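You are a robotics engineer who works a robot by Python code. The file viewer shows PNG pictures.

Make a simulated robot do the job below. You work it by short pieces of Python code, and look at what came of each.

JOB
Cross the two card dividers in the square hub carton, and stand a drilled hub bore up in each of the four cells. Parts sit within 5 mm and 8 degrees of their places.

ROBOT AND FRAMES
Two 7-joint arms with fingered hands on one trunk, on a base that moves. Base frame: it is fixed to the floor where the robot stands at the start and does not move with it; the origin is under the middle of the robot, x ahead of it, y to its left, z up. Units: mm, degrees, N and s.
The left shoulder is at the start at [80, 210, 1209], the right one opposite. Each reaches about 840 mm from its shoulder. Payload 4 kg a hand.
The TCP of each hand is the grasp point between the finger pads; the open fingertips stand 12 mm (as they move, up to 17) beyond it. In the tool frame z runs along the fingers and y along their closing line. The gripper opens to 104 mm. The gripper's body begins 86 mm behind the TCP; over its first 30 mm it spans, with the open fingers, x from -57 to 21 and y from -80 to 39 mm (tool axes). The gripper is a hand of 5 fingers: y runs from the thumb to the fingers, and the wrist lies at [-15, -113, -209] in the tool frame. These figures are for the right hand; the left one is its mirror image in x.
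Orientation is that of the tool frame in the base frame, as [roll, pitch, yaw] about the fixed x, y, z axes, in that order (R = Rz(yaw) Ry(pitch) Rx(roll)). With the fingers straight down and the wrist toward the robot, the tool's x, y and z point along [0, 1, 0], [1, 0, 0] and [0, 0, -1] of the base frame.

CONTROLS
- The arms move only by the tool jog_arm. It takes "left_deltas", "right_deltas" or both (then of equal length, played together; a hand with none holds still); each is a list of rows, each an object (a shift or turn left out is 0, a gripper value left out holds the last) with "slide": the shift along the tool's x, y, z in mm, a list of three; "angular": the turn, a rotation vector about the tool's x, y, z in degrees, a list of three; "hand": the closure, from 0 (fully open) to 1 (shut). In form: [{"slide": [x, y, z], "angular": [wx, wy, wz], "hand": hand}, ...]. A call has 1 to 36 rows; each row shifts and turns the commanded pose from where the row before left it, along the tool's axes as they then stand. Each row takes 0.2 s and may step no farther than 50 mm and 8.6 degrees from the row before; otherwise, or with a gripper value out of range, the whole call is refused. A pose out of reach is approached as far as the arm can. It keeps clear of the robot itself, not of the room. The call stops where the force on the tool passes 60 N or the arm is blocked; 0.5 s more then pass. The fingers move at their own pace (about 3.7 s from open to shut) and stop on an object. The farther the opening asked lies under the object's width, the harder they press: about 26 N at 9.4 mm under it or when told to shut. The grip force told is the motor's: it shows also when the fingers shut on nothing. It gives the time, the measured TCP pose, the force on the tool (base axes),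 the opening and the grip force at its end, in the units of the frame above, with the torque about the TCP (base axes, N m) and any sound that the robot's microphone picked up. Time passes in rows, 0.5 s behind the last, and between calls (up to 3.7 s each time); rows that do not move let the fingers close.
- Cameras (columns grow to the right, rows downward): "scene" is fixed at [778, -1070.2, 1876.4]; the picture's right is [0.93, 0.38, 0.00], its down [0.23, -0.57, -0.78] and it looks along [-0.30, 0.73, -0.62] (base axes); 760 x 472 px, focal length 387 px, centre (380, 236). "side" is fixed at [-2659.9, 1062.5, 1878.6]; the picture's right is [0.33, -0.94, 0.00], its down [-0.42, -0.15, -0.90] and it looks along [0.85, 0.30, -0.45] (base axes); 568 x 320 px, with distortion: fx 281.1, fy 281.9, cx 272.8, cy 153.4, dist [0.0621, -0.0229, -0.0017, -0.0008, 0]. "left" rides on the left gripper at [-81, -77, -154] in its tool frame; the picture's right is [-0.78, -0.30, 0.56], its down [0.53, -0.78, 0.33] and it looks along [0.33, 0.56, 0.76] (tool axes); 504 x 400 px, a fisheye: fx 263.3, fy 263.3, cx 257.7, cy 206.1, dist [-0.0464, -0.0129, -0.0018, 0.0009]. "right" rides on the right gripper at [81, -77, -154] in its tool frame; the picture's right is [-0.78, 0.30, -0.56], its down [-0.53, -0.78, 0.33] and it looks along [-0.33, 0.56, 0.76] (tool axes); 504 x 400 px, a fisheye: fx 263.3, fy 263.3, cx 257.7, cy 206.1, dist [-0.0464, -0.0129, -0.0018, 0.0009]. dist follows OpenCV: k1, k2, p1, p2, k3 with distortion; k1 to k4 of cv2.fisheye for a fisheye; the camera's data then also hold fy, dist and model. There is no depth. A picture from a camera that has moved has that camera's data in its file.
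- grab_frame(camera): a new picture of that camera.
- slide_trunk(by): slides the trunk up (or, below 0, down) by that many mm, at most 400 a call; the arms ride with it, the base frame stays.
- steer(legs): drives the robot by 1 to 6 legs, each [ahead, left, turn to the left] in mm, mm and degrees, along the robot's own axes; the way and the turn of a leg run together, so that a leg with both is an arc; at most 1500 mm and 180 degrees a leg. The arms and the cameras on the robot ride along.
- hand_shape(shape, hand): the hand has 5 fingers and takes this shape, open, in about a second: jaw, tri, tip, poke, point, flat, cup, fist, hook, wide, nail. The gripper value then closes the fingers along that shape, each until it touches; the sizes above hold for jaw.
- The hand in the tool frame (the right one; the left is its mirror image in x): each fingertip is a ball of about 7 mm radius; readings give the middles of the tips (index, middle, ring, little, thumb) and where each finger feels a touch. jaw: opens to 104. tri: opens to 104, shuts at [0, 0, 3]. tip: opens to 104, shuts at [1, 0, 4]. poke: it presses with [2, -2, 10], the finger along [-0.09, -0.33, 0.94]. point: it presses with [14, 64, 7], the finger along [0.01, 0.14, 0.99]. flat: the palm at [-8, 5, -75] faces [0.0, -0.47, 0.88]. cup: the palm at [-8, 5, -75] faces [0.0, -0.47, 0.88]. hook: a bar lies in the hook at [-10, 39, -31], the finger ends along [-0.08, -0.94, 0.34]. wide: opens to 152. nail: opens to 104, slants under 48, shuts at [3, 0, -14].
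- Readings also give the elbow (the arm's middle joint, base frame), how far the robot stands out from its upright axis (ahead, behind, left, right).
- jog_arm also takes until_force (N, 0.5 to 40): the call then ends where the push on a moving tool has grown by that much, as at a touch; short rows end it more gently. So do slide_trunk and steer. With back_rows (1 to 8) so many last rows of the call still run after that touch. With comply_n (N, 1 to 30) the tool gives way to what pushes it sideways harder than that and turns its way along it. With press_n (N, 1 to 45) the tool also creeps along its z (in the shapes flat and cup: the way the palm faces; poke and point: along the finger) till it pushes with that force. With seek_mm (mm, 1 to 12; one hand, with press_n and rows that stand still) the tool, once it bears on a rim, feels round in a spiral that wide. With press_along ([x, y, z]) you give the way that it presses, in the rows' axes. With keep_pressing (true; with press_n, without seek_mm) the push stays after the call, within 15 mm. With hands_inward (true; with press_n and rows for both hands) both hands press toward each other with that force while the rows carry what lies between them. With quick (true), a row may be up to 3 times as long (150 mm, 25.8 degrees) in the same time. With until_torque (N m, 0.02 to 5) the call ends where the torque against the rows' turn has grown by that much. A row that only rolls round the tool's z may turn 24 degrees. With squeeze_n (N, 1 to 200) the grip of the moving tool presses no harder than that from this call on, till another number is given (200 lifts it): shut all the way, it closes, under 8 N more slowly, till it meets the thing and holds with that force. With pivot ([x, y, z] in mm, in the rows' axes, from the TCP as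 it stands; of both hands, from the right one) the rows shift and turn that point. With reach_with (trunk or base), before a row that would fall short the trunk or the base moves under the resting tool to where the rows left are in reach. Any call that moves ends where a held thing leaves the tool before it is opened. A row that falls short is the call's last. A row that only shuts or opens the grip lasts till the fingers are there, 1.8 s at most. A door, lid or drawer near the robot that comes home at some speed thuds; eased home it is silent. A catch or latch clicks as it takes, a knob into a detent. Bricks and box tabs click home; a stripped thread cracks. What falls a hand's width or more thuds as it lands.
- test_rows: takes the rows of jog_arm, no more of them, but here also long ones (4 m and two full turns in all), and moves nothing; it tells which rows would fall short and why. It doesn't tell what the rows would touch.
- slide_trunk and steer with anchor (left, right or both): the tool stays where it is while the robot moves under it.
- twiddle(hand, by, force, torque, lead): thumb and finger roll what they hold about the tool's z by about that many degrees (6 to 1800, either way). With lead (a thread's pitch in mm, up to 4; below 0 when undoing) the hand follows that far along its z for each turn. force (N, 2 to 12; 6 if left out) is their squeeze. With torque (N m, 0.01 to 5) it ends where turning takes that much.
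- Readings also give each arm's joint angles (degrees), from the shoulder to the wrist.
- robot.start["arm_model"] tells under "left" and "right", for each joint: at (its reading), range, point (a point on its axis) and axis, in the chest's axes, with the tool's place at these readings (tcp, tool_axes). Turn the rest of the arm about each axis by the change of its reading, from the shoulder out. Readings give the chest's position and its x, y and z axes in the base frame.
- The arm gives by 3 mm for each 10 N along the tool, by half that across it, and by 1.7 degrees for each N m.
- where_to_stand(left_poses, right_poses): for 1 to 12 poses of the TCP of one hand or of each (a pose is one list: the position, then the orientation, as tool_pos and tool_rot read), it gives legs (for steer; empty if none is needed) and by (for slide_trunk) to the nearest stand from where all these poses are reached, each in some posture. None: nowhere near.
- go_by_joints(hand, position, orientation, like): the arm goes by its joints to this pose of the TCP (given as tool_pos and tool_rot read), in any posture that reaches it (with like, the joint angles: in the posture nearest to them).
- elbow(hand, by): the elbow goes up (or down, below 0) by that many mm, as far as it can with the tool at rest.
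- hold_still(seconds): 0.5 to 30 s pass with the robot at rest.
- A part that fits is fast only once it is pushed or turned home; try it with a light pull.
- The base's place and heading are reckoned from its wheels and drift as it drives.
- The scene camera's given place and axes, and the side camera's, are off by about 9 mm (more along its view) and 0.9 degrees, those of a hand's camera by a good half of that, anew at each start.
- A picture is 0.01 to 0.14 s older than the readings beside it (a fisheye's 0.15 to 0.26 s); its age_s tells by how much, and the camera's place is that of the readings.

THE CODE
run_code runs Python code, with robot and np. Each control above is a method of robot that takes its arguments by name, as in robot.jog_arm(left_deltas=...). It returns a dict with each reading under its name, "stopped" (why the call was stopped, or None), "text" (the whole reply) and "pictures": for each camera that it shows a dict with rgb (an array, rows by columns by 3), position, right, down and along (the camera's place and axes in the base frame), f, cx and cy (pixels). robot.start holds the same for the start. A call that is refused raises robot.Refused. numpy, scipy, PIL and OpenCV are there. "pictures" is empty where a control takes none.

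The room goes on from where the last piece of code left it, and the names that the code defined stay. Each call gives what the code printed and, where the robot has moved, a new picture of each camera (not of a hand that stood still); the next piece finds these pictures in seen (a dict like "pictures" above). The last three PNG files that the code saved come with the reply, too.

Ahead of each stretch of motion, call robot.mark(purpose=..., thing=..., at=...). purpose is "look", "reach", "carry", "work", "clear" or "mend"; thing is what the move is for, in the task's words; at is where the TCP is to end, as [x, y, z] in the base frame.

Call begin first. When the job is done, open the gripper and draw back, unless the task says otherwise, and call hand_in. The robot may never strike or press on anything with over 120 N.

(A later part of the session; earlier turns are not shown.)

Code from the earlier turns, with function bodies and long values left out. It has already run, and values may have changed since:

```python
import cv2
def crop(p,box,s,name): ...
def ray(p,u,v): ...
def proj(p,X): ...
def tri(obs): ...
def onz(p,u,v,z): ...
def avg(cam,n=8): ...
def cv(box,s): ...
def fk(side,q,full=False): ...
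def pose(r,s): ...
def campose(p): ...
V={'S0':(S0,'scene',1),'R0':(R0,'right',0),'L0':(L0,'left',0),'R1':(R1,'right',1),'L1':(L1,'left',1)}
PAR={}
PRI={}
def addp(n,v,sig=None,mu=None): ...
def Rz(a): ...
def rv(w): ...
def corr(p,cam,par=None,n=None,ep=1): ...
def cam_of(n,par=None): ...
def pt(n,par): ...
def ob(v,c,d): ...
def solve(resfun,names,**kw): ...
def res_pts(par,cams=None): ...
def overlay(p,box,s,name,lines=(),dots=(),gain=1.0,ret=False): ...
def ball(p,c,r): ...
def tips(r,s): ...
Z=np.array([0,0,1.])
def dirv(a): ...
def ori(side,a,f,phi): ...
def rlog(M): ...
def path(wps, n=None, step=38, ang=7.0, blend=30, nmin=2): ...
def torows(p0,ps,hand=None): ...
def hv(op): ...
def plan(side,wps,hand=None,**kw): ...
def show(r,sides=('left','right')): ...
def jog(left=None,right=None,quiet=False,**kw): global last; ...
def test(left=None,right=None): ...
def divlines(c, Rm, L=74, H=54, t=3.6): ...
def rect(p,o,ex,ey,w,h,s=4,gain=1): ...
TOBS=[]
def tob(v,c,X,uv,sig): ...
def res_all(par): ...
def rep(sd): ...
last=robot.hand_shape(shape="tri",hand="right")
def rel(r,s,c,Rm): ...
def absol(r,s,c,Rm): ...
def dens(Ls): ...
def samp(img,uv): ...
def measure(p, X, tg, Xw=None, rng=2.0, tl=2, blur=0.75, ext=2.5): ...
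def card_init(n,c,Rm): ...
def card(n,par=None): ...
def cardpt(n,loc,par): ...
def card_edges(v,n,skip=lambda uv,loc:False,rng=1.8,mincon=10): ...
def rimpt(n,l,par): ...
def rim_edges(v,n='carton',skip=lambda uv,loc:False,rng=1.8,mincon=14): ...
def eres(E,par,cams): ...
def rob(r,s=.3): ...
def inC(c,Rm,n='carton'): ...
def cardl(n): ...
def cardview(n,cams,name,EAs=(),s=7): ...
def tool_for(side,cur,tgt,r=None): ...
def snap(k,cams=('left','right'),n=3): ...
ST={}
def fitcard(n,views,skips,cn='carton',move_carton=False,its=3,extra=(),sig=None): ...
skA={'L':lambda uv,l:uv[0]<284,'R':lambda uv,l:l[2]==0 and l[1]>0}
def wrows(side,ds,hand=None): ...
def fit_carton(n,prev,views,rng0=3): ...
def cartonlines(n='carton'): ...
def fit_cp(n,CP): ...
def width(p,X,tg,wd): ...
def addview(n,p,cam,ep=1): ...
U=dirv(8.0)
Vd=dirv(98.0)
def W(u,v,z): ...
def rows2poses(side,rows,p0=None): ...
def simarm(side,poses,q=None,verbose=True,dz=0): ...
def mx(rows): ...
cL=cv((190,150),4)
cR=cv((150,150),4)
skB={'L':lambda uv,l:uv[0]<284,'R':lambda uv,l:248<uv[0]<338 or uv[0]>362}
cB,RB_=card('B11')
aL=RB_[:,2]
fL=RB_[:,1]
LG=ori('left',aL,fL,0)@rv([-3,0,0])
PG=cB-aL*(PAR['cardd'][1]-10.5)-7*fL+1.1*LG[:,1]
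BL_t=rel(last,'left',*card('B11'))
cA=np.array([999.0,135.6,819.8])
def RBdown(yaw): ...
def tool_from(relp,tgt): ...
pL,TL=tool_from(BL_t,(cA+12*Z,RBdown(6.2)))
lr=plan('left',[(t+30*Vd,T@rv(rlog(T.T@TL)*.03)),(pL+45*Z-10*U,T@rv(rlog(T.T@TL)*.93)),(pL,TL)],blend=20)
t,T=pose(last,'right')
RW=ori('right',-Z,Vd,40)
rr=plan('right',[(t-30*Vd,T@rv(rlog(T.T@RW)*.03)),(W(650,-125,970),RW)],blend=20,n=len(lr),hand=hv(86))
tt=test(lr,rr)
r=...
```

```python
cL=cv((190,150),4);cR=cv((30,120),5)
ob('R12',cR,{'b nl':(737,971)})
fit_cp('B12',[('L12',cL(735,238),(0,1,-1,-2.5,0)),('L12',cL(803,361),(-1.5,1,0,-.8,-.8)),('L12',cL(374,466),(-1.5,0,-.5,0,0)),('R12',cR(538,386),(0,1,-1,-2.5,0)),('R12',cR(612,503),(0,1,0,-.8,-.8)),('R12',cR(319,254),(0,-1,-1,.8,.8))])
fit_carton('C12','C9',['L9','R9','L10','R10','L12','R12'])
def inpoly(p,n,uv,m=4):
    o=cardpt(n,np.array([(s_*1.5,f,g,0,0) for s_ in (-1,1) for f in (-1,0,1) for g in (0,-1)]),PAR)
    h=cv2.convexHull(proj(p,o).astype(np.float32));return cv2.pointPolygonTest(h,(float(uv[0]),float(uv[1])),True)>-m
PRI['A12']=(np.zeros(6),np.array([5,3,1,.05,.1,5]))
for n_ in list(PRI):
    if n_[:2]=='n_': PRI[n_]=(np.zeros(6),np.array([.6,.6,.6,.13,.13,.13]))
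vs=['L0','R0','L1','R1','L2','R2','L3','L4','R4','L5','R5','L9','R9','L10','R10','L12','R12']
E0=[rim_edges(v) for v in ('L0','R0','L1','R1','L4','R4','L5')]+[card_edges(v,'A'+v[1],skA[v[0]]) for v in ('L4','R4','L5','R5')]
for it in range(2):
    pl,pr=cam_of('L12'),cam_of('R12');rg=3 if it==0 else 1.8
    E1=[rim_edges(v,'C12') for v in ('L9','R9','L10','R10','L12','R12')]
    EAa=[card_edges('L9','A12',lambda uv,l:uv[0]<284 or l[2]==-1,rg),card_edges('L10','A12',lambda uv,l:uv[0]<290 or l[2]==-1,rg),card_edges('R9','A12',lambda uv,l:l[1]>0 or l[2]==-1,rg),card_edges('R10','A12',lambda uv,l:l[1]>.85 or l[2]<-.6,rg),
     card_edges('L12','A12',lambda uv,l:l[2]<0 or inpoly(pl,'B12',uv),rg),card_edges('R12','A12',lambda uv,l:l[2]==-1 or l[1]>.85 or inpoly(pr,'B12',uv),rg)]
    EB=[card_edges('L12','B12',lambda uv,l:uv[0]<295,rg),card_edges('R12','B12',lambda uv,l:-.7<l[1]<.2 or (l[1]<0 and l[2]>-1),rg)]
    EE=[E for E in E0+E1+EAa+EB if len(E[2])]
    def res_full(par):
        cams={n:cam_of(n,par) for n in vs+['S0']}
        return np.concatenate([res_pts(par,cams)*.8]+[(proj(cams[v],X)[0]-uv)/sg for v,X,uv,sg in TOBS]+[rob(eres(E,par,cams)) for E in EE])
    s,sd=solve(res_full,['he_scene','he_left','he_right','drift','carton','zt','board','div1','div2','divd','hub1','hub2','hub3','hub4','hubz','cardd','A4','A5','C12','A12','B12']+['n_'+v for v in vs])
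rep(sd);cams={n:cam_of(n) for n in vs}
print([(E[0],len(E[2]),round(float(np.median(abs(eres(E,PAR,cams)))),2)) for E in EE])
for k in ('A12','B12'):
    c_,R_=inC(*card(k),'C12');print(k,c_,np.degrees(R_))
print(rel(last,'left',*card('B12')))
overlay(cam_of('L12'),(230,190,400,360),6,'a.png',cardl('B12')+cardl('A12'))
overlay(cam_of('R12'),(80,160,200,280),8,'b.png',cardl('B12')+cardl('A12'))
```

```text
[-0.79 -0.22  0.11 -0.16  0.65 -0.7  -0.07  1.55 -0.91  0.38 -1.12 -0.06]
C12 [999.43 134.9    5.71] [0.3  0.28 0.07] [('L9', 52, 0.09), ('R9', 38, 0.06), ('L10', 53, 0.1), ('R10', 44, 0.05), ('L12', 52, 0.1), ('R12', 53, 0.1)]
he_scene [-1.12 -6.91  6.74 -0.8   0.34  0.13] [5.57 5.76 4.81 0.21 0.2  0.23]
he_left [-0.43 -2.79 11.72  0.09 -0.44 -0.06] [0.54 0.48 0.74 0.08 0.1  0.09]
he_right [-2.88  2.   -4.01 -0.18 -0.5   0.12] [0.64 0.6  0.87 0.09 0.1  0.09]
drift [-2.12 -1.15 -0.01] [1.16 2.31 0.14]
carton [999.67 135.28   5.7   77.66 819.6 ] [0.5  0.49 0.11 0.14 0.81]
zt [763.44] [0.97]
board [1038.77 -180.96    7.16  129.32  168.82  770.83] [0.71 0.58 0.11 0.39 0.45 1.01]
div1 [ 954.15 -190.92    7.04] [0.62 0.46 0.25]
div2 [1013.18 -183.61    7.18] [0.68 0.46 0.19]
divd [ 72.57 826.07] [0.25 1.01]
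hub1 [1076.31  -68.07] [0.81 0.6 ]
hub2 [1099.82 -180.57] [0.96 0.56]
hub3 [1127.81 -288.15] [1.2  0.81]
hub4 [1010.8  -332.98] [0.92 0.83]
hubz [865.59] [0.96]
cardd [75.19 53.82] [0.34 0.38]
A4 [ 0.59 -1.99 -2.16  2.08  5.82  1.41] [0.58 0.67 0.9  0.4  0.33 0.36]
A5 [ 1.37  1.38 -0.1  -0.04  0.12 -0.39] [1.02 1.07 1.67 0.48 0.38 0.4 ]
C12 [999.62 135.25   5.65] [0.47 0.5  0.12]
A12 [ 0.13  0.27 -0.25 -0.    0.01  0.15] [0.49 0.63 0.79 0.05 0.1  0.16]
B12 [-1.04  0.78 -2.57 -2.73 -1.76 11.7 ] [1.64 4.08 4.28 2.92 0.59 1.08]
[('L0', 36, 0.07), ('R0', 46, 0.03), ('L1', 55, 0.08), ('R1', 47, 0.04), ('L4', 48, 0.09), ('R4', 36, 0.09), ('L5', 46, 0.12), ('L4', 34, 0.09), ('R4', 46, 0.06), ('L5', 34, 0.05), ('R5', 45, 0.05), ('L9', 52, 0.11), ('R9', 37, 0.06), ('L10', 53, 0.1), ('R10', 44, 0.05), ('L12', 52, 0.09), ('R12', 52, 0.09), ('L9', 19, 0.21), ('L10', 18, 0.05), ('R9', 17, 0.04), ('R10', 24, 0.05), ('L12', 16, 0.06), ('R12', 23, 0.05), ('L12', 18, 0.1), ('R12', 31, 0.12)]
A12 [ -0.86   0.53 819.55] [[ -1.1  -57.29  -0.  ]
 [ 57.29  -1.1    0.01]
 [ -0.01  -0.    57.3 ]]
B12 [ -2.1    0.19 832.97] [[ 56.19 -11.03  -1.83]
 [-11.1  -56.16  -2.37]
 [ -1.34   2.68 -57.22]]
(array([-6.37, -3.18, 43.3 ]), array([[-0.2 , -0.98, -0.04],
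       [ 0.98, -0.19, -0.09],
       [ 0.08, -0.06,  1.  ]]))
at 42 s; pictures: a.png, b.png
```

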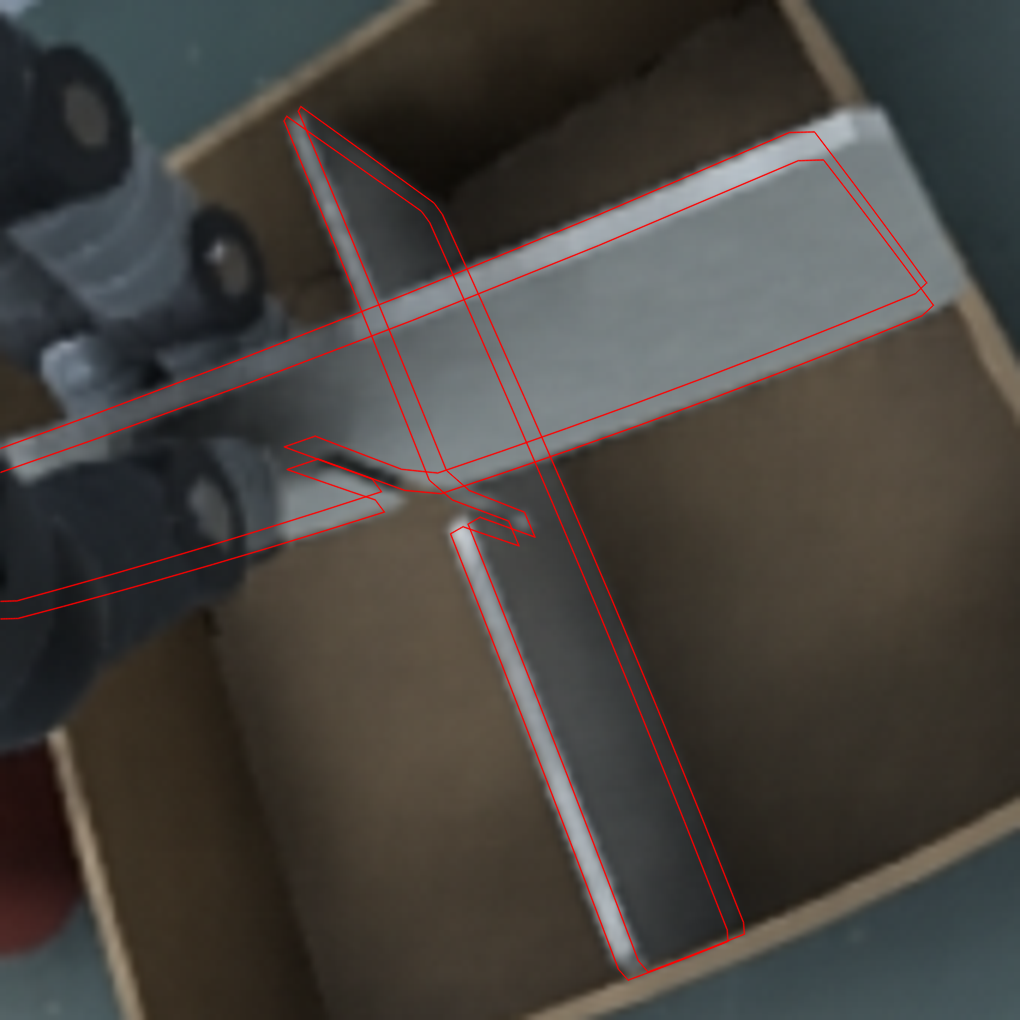

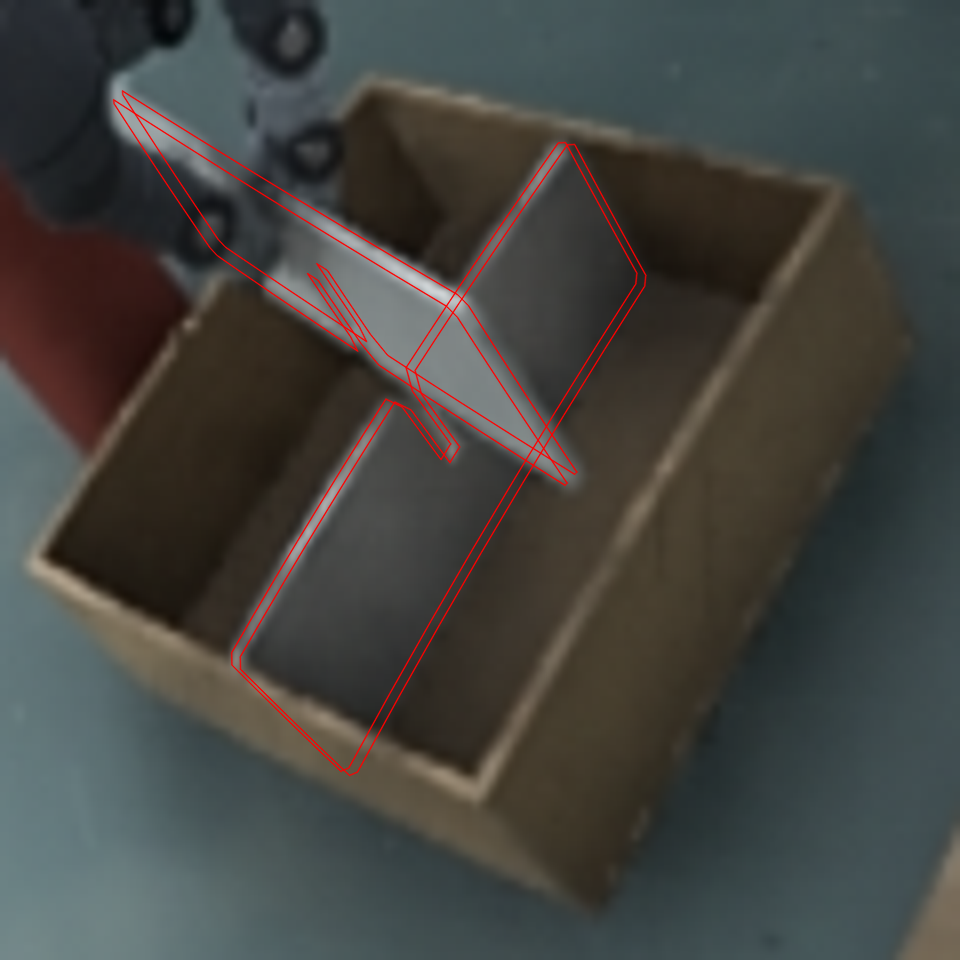

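```python
overlay(cam_of('L12'),(265,195,405,305),9,'a.png',gain=1.3)
overlay(cam_of('S12'),(515,235,595,320),12,'b.png',gain=1.3)
overlay(cam_of('R12'),(85,160,165,230),13,'c.png',gain=1.3)
```

```text
at 42 s; pictures: a.png, b.png, c.png
```

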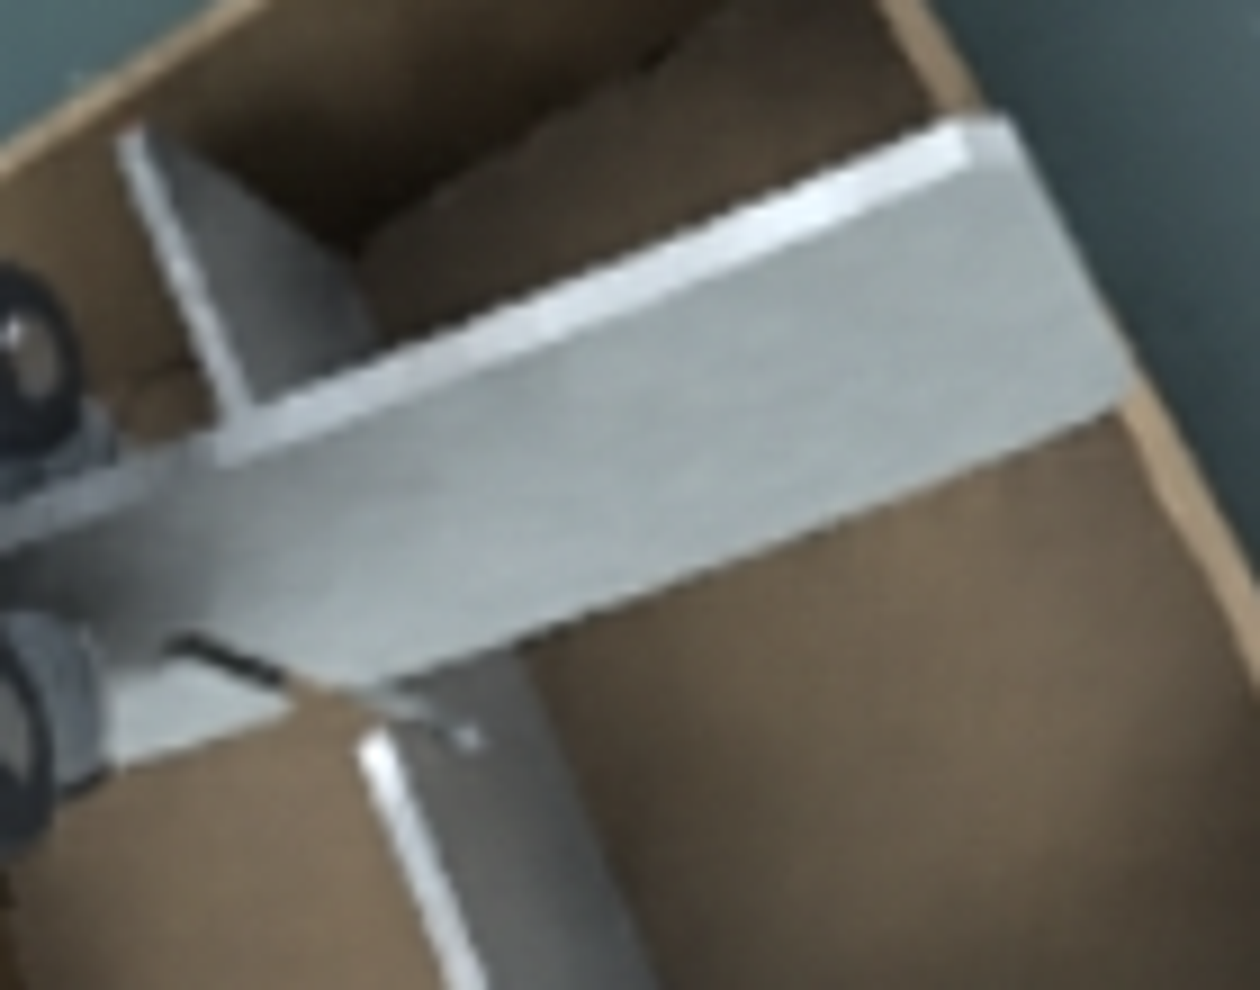

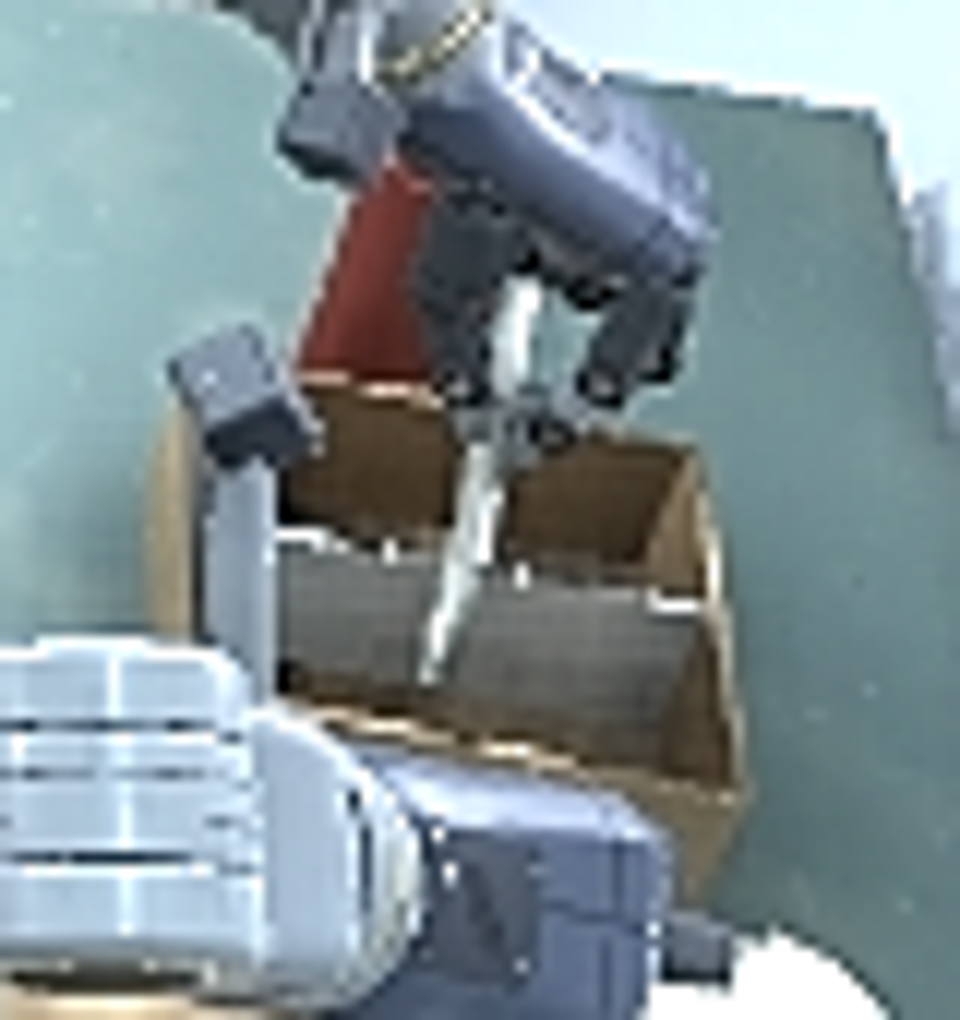

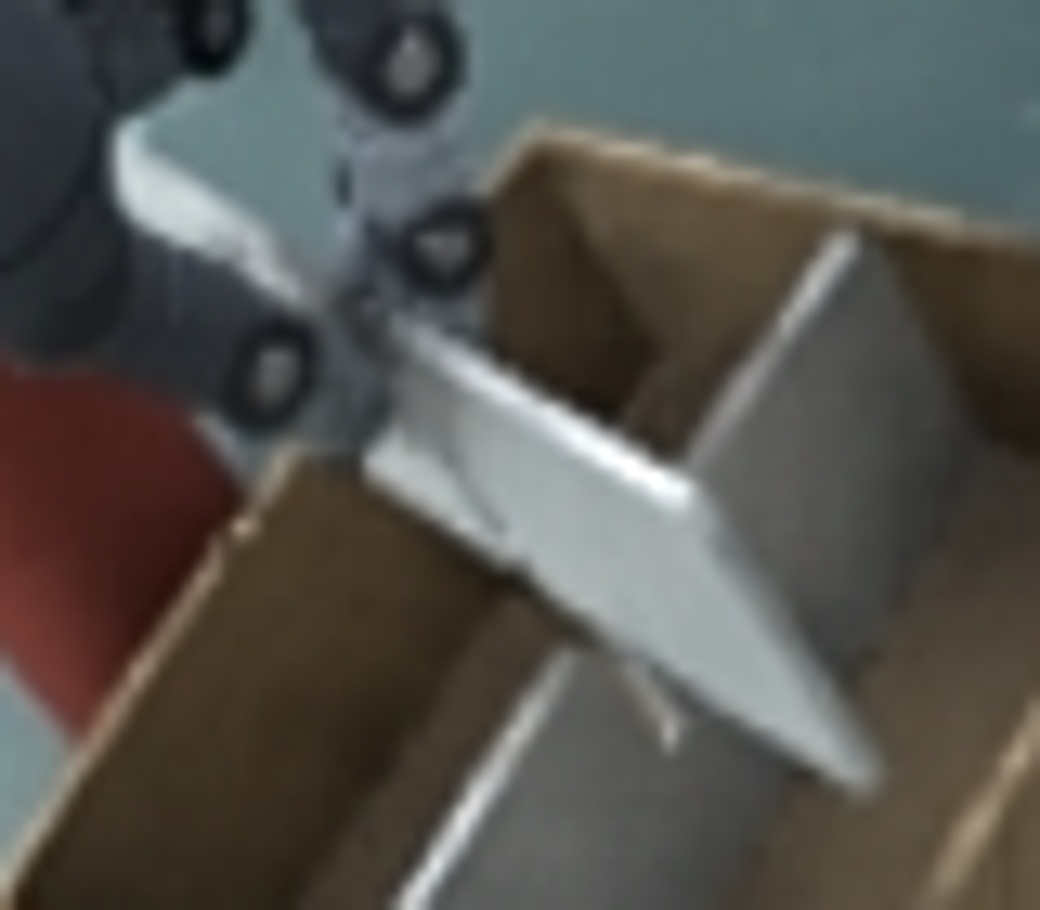

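```python
CIT={}
for side in ('left','right'):
    a=[];b=[]
    for v,r_ in ST.items():
        if V[v][1]==side:
            t,T=pose(r_,side);c,C=campose(V[v][0]);a.append(T.T@(c-t));b.append(T.T@C)
    u_,_,vt=np.linalg.svd(np.mean(b,0));CIT[side]=(np.mean(a,0),u_@vt);print(side,np.mean(a,0),np.std(a,0),np.std([rlog(CIT[side][1].T@x) for x in b],0))
def tool_of(v,par=None):
    par=par or PAR;p,side,_=V[v];c,C=campose(p);h=par['n_'+v];c=c+C@h[:3];C=C@rv(h[3:]);T=C@CIT[side][1].T;return c-T@CIT[side][0],T
def gripmid(r,side):
    f=np.array(r[side+'_fingertips']);return (f[0]+f[1])/4+f[4]/2
for v,k in (('L5','A5'),('L6','A6'),('L7','A7')):
    t,T=tool_of(v);c,Rm=card(k);print(v,Rm.T@(t+T@gripmid(ST[v],'left')-c))
cL=cv((265,195),9);cR=cv((85,160),13);cS=cv((515,235),12)
CP=[('L12',cL(966,142),(0,1,-1,-2.6,0),.4),('L12',cL(324,699),(-1.5,0,0,0,0),.5),('L12',cL(178,645),(-1.5,0,-.5,0,0),.6),('L12',cL(1118,403),(-1.5,1,0,-2.6,0),.6),
('R12',cR(686,496),(0,1,-1,-2.6,0),.4),('R12',cR(127,130),(0,-1,-1,2.6,0),.5),('R12',cR(870,788),(0,1,0,-1,-1),.5),('R12',cR(514,570),(-1.5,0,0,0,0),.5),
('S12',cS(526,278),(0,-1,-1,2,0),.7),('S12',cS(428,686),(0,1,0,-1,-1),.7),('S12',cS(487,560),(0,1,-1,-2.6,0),.7)]
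def fitB(n,k,CP,skips,cn='C12',its=3,rng0=1.8):
    vs_=['L%d'%k,'R%d'%k,'S%d'%k];vs_=[v for v in vs_ if v in V];gm=gripmid(ST[vs_[0]],'left')
    for it in range(its):
        EB=[] if (it==0 and CP) else [card_edges(v,n,skips[v[0]],rng0 if it==0 else 1.8) for v in vs_[:2]]
        EE=[E for E in EB+[rim_edges(v,cn,lambda uv,l,p=cam_of(v):inpoly(p,n,uv),3 if it==0 else 1.8) for v in vs_[:2]] if len(E[2])]
        def f(par):
            cams={v:cam_of(v,par) for v in vs_};t,T=tool_of(vs_[0],par);c,Rm=card(n,par)
            return np.concatenate([(proj(cams[v],cardpt(n,l,par))[0]-uv)/sg for v,uv,l,sg in CP]+[rob(eres(E,par,cams)) for E in EE]+[[Rm[:,0]@(t+T@gm-c)/.8]])
        s,sd=solve(f,[n]+['n_'+v for v in vs_[:2]])
    cams={v:cam_of(v) for v in vs_}
    print([(E[0],len(E[2]),round(float(np.median(abs(eres(E,PAR,cams)))),2)) for E in EE],s.fun[:2*len(CP)])
    for k_ in sd: print(k_,PAR[k_],sd[k_])
    t,T=tool_of(vs_[0]);c,Rm=card(n);print('grip in card',Rm.T@(t+T@gm-c))
    c_,R_=inC(c,Rm,cn);print(c_,np.degrees(R_))
skB={'L':lambda uv,l:uv[0]<295,'R':lambda uv,l:-.7<l[1]<.2 or (l[1]<0 and l[2]>-1)}
fitB('B12',12,CP,skB)
overlay(cam_of('L12'),(265,195,405,305),9,'a.png',cardl('B12')+cardl('A12'),gain=1.3)
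overlay(cam_of('S12'),(515,235,595,320),12,'b.png',cardl('B12')+cardl('A12'),gain=1.3)
overlay(cam_of('R12'),(85,160,165,230),13,'c.png',cardl('B12')+cardl('A12'),gain=1.3)
```

```text
left [ -82.01  -77.27 -156.28] [0.59 0.89 1.13] [0.07 0.08 0.06]
right [  79.9   -77.55 -154.85] [0.43 0.68 0.6 ] [0.03 0.04 0.05]
L5 [  0.09  24.09 -11.15]
L6 [ -0.01  24.08 -10.29]
L7 [  0.59  24.24 -11.24]
[('L12', 27, 0.09), ('R12', 29, 0.2), ('L12', 52, 0.09), ('R12', 51, 0.1)] [-0.32 -0.59  0.81  0.17 -1.62 -1.22 -0.27  1.44 -0.92  0.63 -2.39  1.4   0.5  -0.22  2.18  1.07  1.61 -1.55 -0.73 -0.3  -1.34 -0.44]
B12 [-3.45  5.46 -8.29 -0.88 -1.06 11.39] [0.22 0.22 0.46 0.25 0.18 0.2 ]
n_L12 [ 0.27 -0.76 -1.21 -0.02  0.16 -0.04] [0.38 0.33 0.2  0.08 0.09 0.08]
n_R12 [-0.36  0.11  0.32  0.01 -0.03 -0.12] [0.49 0.49 0.52 0.07 0.07 0.09]
grip in card [ -0.48  -9.96 -35.46]
[ -4.49  -4.53 838.67] [[ 56.27 -10.76  -0.97]
 [-10.77 -56.27  -0.6 ]
 [ -0.84   0.77 -57.28]]
at 42 s; pictures: a.png, b.png, c.png
```

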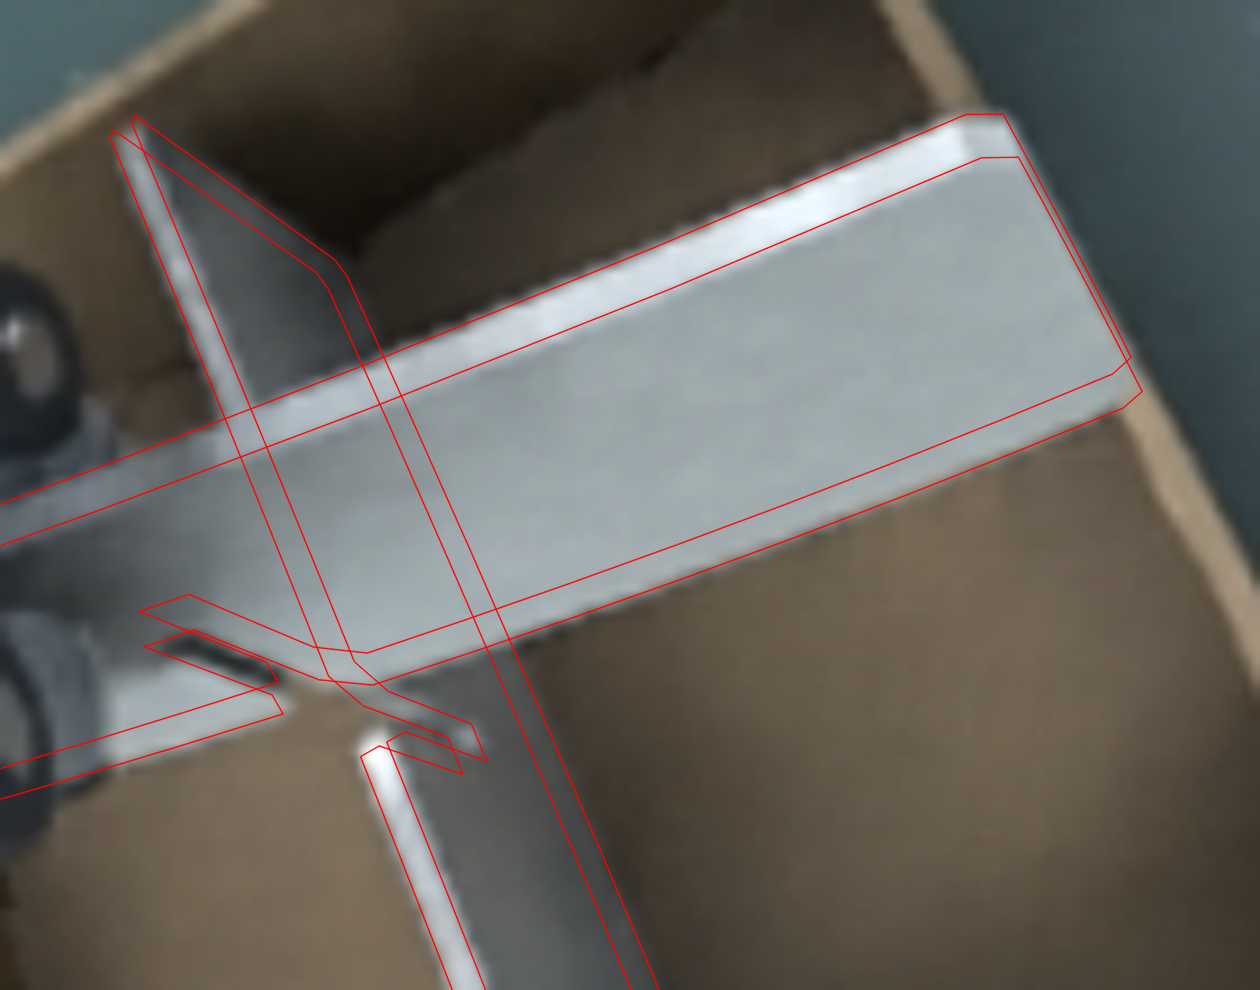

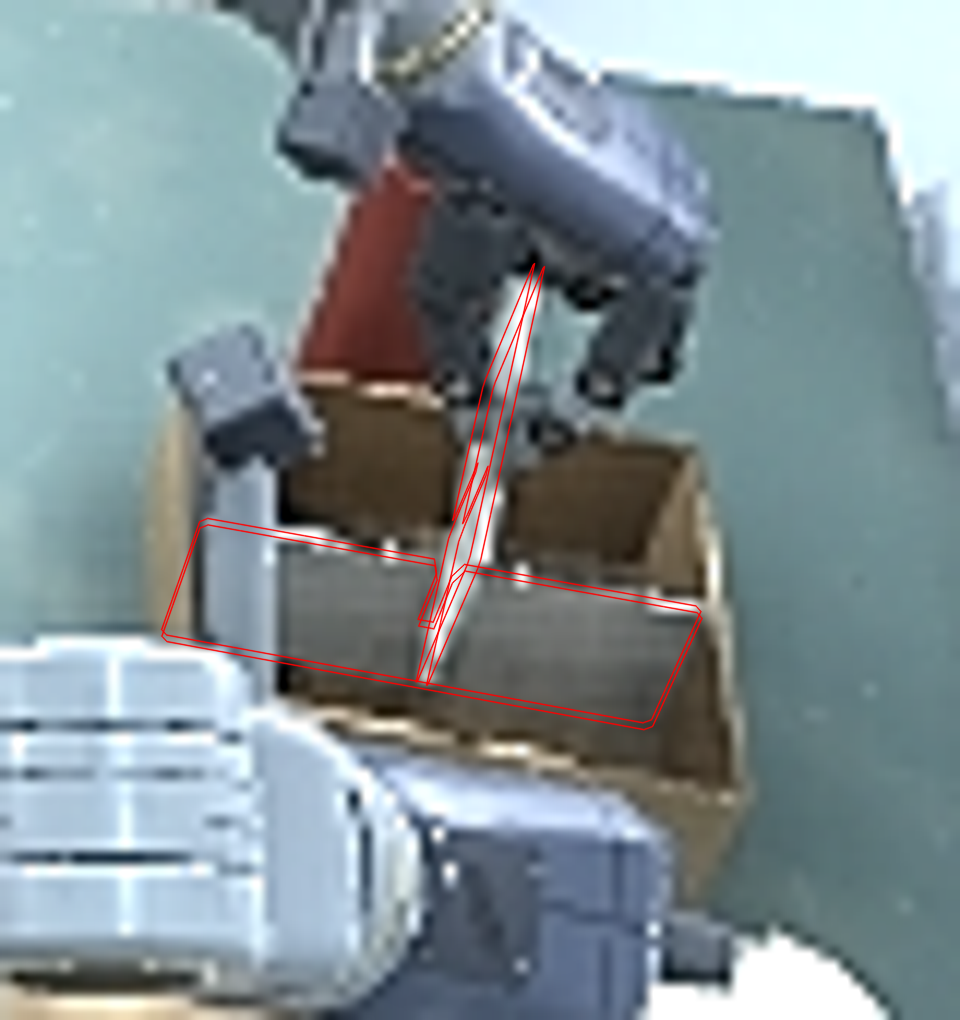

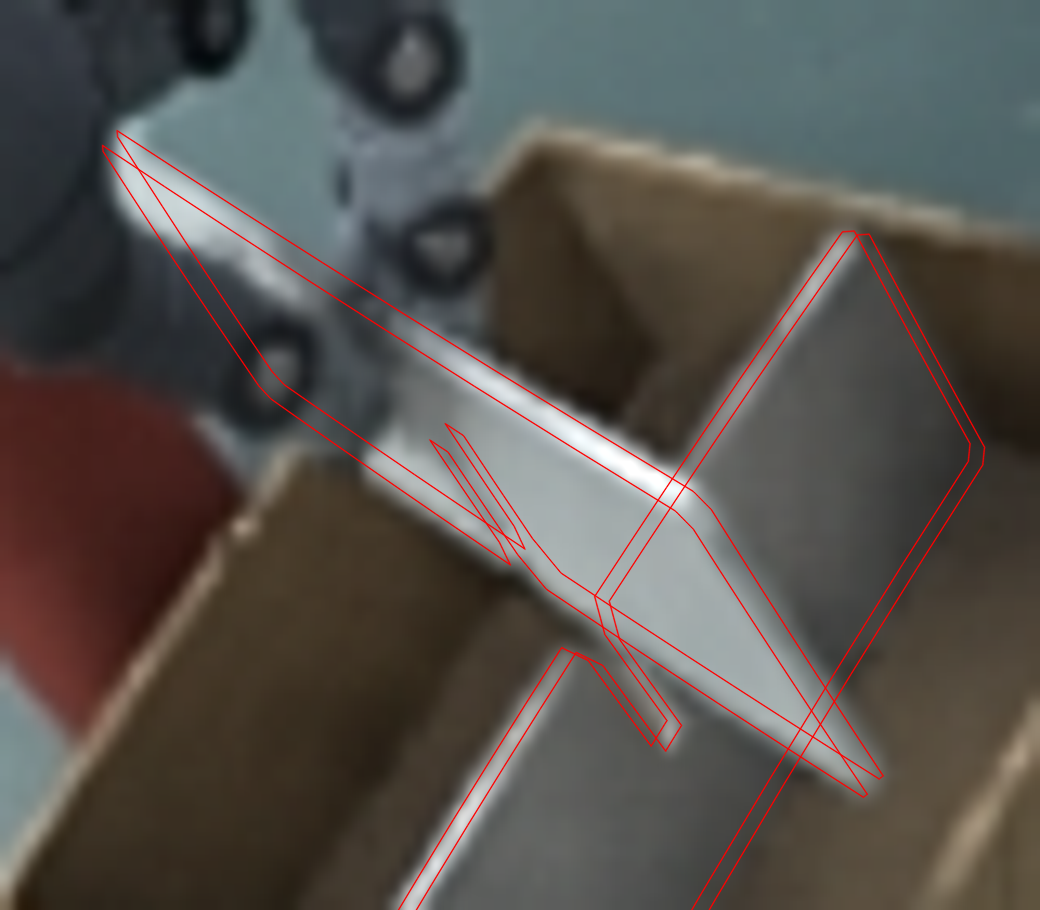

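```python
def Cw(u,v,z,cn='C12'): k=PAR[cn];return Rz(k[2])@[u,v,z]+[k[0],k[1],0]
def move_held(side,v,cur,tgt):
    # rigid move that takes the thing from cur to tgt, as a pose relative to the present reading
    t,T=tool_of(v);D=tgt[1]@cur[1].T;t2=tgt[0]+D@(t-cur[0]);T2=D@T
    p,R=pose(last,side);return p+R@T.T@(t2-t),R@T.T@T2
tg=move_held('left','L12',card('B12'),(Cw(-.7,.3,824),RBdown(PAR['C12'][2]+.3)))
r=jog(left=plan('left',[tg],n=4))
snap(13,('left','right','scene'))
def carry(n0,v0,v1):
    t,T=tool_of(v0);t1,T1=tool_of(v1);c,Rm=card(n0);return t1+T1@T.T@(c-t),T1@T.T@Rm
card_init('B13',*carry('B12','L12','L13'))
def views3(k,n,an='A12'):
    overlay(cam_of('L%d'%k),(265,195,405,305),9,'a.png',cardl(n)+cardl(an),gain=1.3)
    overlay(cam_of('S%d'%k),(515,235,595,320),12,'b.png',cardl(n)+cardl(an),gain=1.3)
    overlay(cam_of('R%d'%k),(80,165,180,255),11,'c.png',cardl(n)+cardl(an),gain=1.3)
fitB('B13',13,[],skB)
views3(13,'B13')
```

```text
t 43.7 stopped None
left_tool_pos: [999.1, 145.8, 863.5]
left_tool_rot: [175.8, -0.7, 107.2]
left_contact_force: [0.6, -0.8, -0.2]
left_moment: [-0.03, -0.01, 0.0]
left_opening: 0.2
left_gripper_force: 20.4
left_fingertips: [[-9.7, 3.1, 3.2], [9.7, 3.9, 2.7], [25.3, -4.2, -65.0], [37.0, -4.6, -69.7], [-2.2, -7.9, 3.5]]
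left_touch: [[-9.9, -0.1, 4.4], [8.5, -1.0, 3.3], -, -, [-2.6, -3.7, 3.8]]
left_joint angles: [0.3, 58.6, -15.3, 46.4, -1.7, -65.2, 21.4]
left_elbow: [584.5, 137.6, 976.0]
left joints allow a turn about the tool's z of: [60.0, -50.0]
chest position: [295.6, -120.6, 1148.4]
[('L13', 1, 0.0), ('R13', 2, 0.05), ('L13', 52, 0.1), ('R13', 43, 0.05)] []
B13 [-1.27 -1.51 -0.93 -2.72 -0.08  2.08] [4.21 7.25 7.29 5.3  6.49 2.72]
n_L13 [ 0.12 -0.09 -0.37 -0.05 -0.01 -0.01] [0.37 0.35 0.19 0.09 0.09 0.08]
n_R13 [-0.21  0.31  0.03 -0.14 -0.05 -0.08] [0.51 0.52 0.54 0.08 0.07 0.1 ]
grip in card [ -0.01  -5.52 -35.12]
[ -1.62   1.6  824.56] [[ 57.27  -1.67  -0.29]
 [ -1.67 -57.2   -2.79]
 [ -0.22   2.8  -57.23]]
at 44 s; pictures: scene, left, side, a.png, b.png, c.png
```

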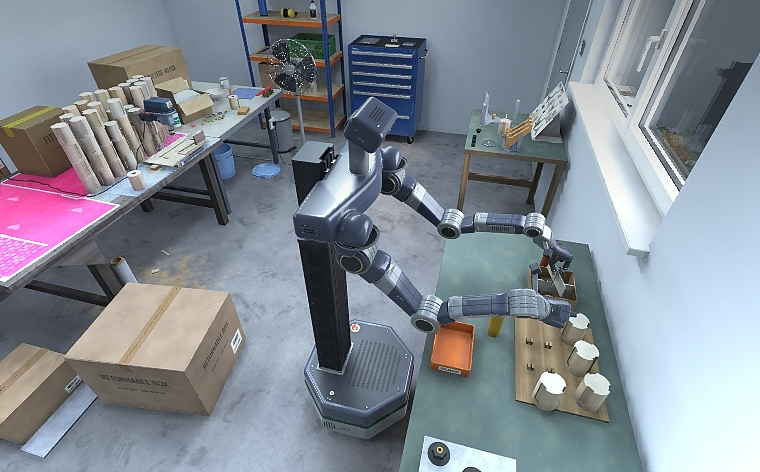

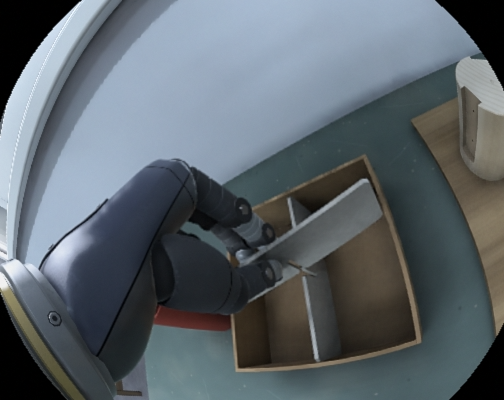

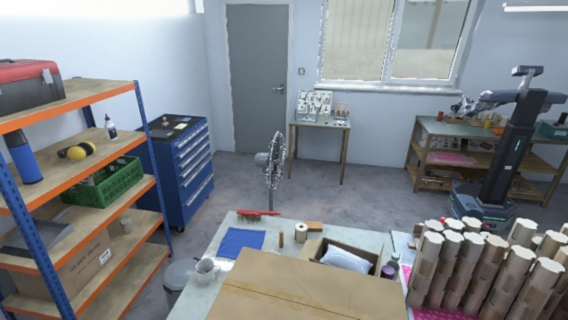

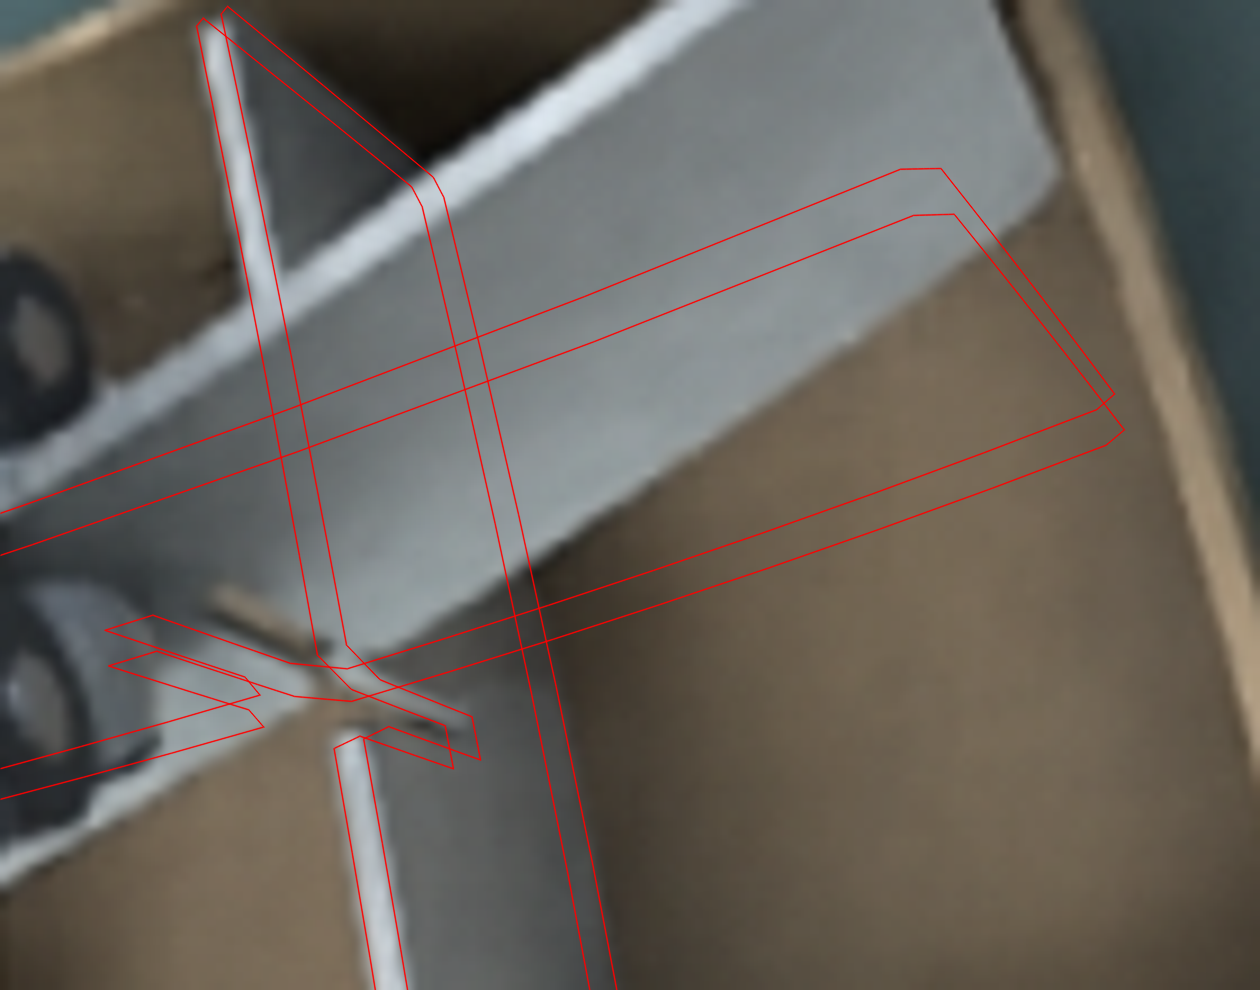

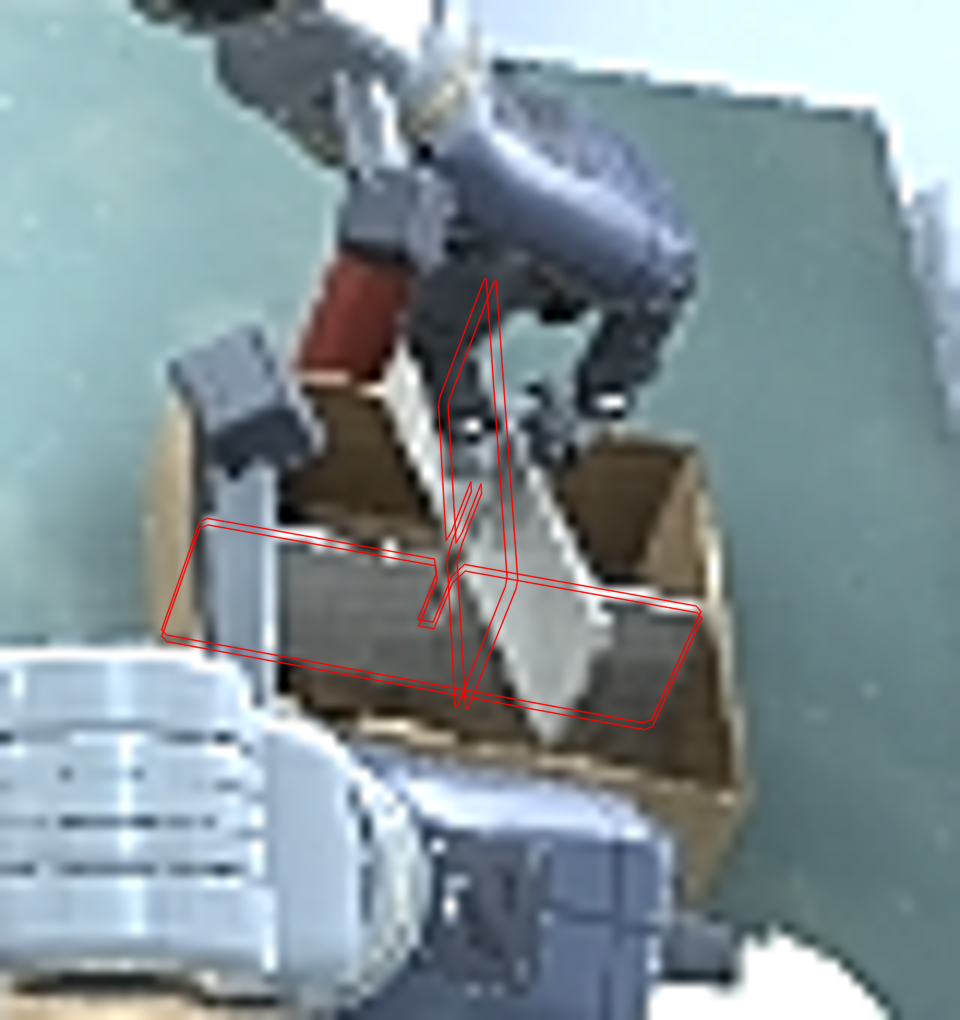

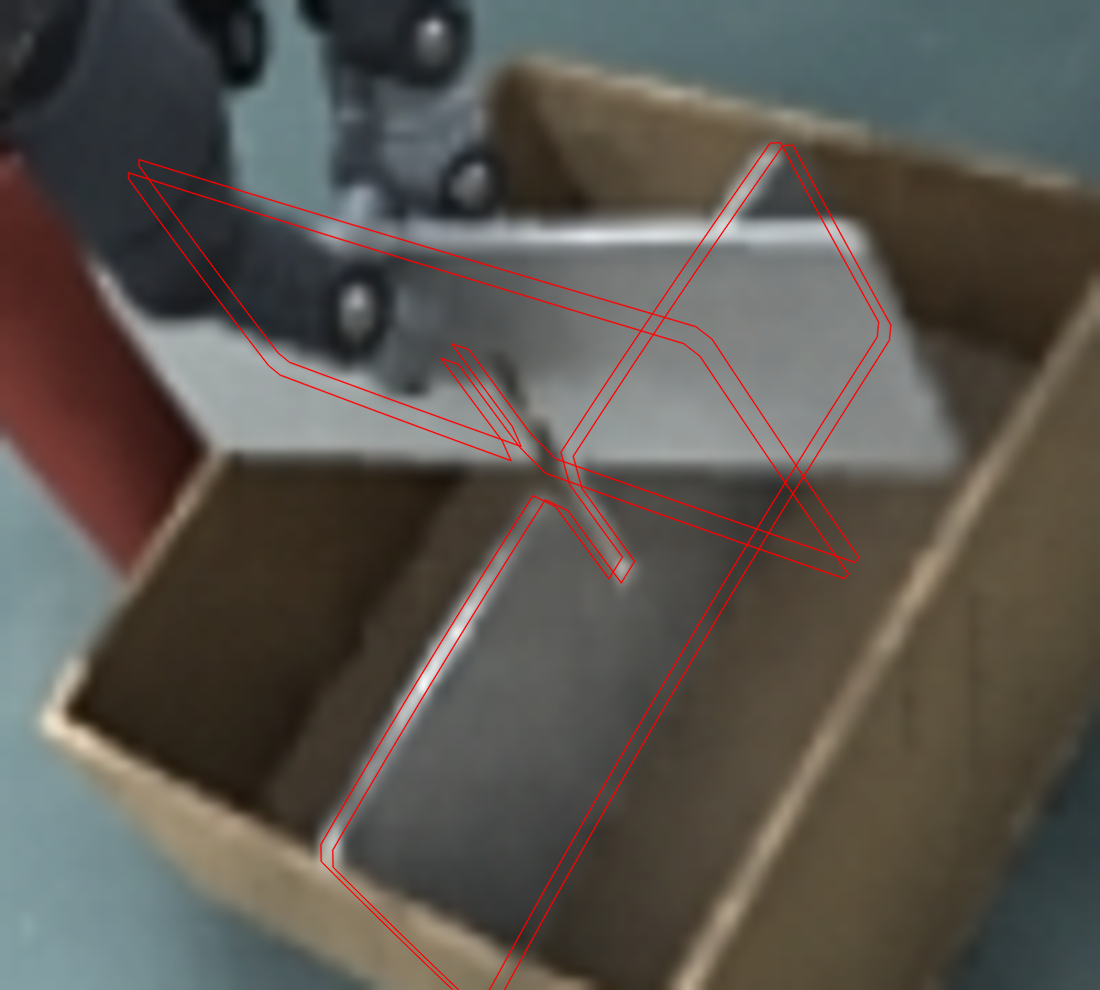

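```python
t,T=pose(last,'left');D=Rz(-11);pv=Cw(-.7,.3,824)
r=jog(left=plan('left',[(pv+D@(t-pv),D@T)],n=4),squeeze_n=8)
snap(14,('left','right','scene'))
overlay(cam_of('L14'),(265,170,405,305),8,'a.png',gain=1.3)
overlay(cam_of('S14'),(515,235,595,320),12,'b.png',gain=1.3)
overlay(cam_of('R14'),(80,165,180,255),11,'c.png',gain=1.3)
```

```text
t 44.8 stopped None
left_tool_pos: [1001.2, 146.5, 861.7]
left_tool_rot: [176.0, -0.5, 96.4]
left_contact_force: [-0.7, -0.8, 0.3]
left_moment: [0.03, -0.04, 0.0]
left_opening: 0.2
left_gripper_force: 8.5
left_fingertips: [[-9.1, 4.6, 4.6], [7.7, 6.5, 4.4], [25.3, -4.2, -65.0], [37.0, -4.6, -69.7], [-1.4, -7.6, 3.2]]
left_touch: [[-8.1, 0.1, 4.1], [7.9, 1.1, 3.6], -, -, [-2.6, -2.4, 4.2]]
left_joint angles: [2.5, 58.5, -14.1, 46.2, 7.3, -62.7, 6.6]
left_elbow: [581.5, 144.1, 975.2]
left joints allow a turn about the tool's z of: [50.0, -60.0]
chest position: [295.7, -120.5, 1148.4]
at 45 s; pictures: scene, left, side, a.png, b.png, c.png
```

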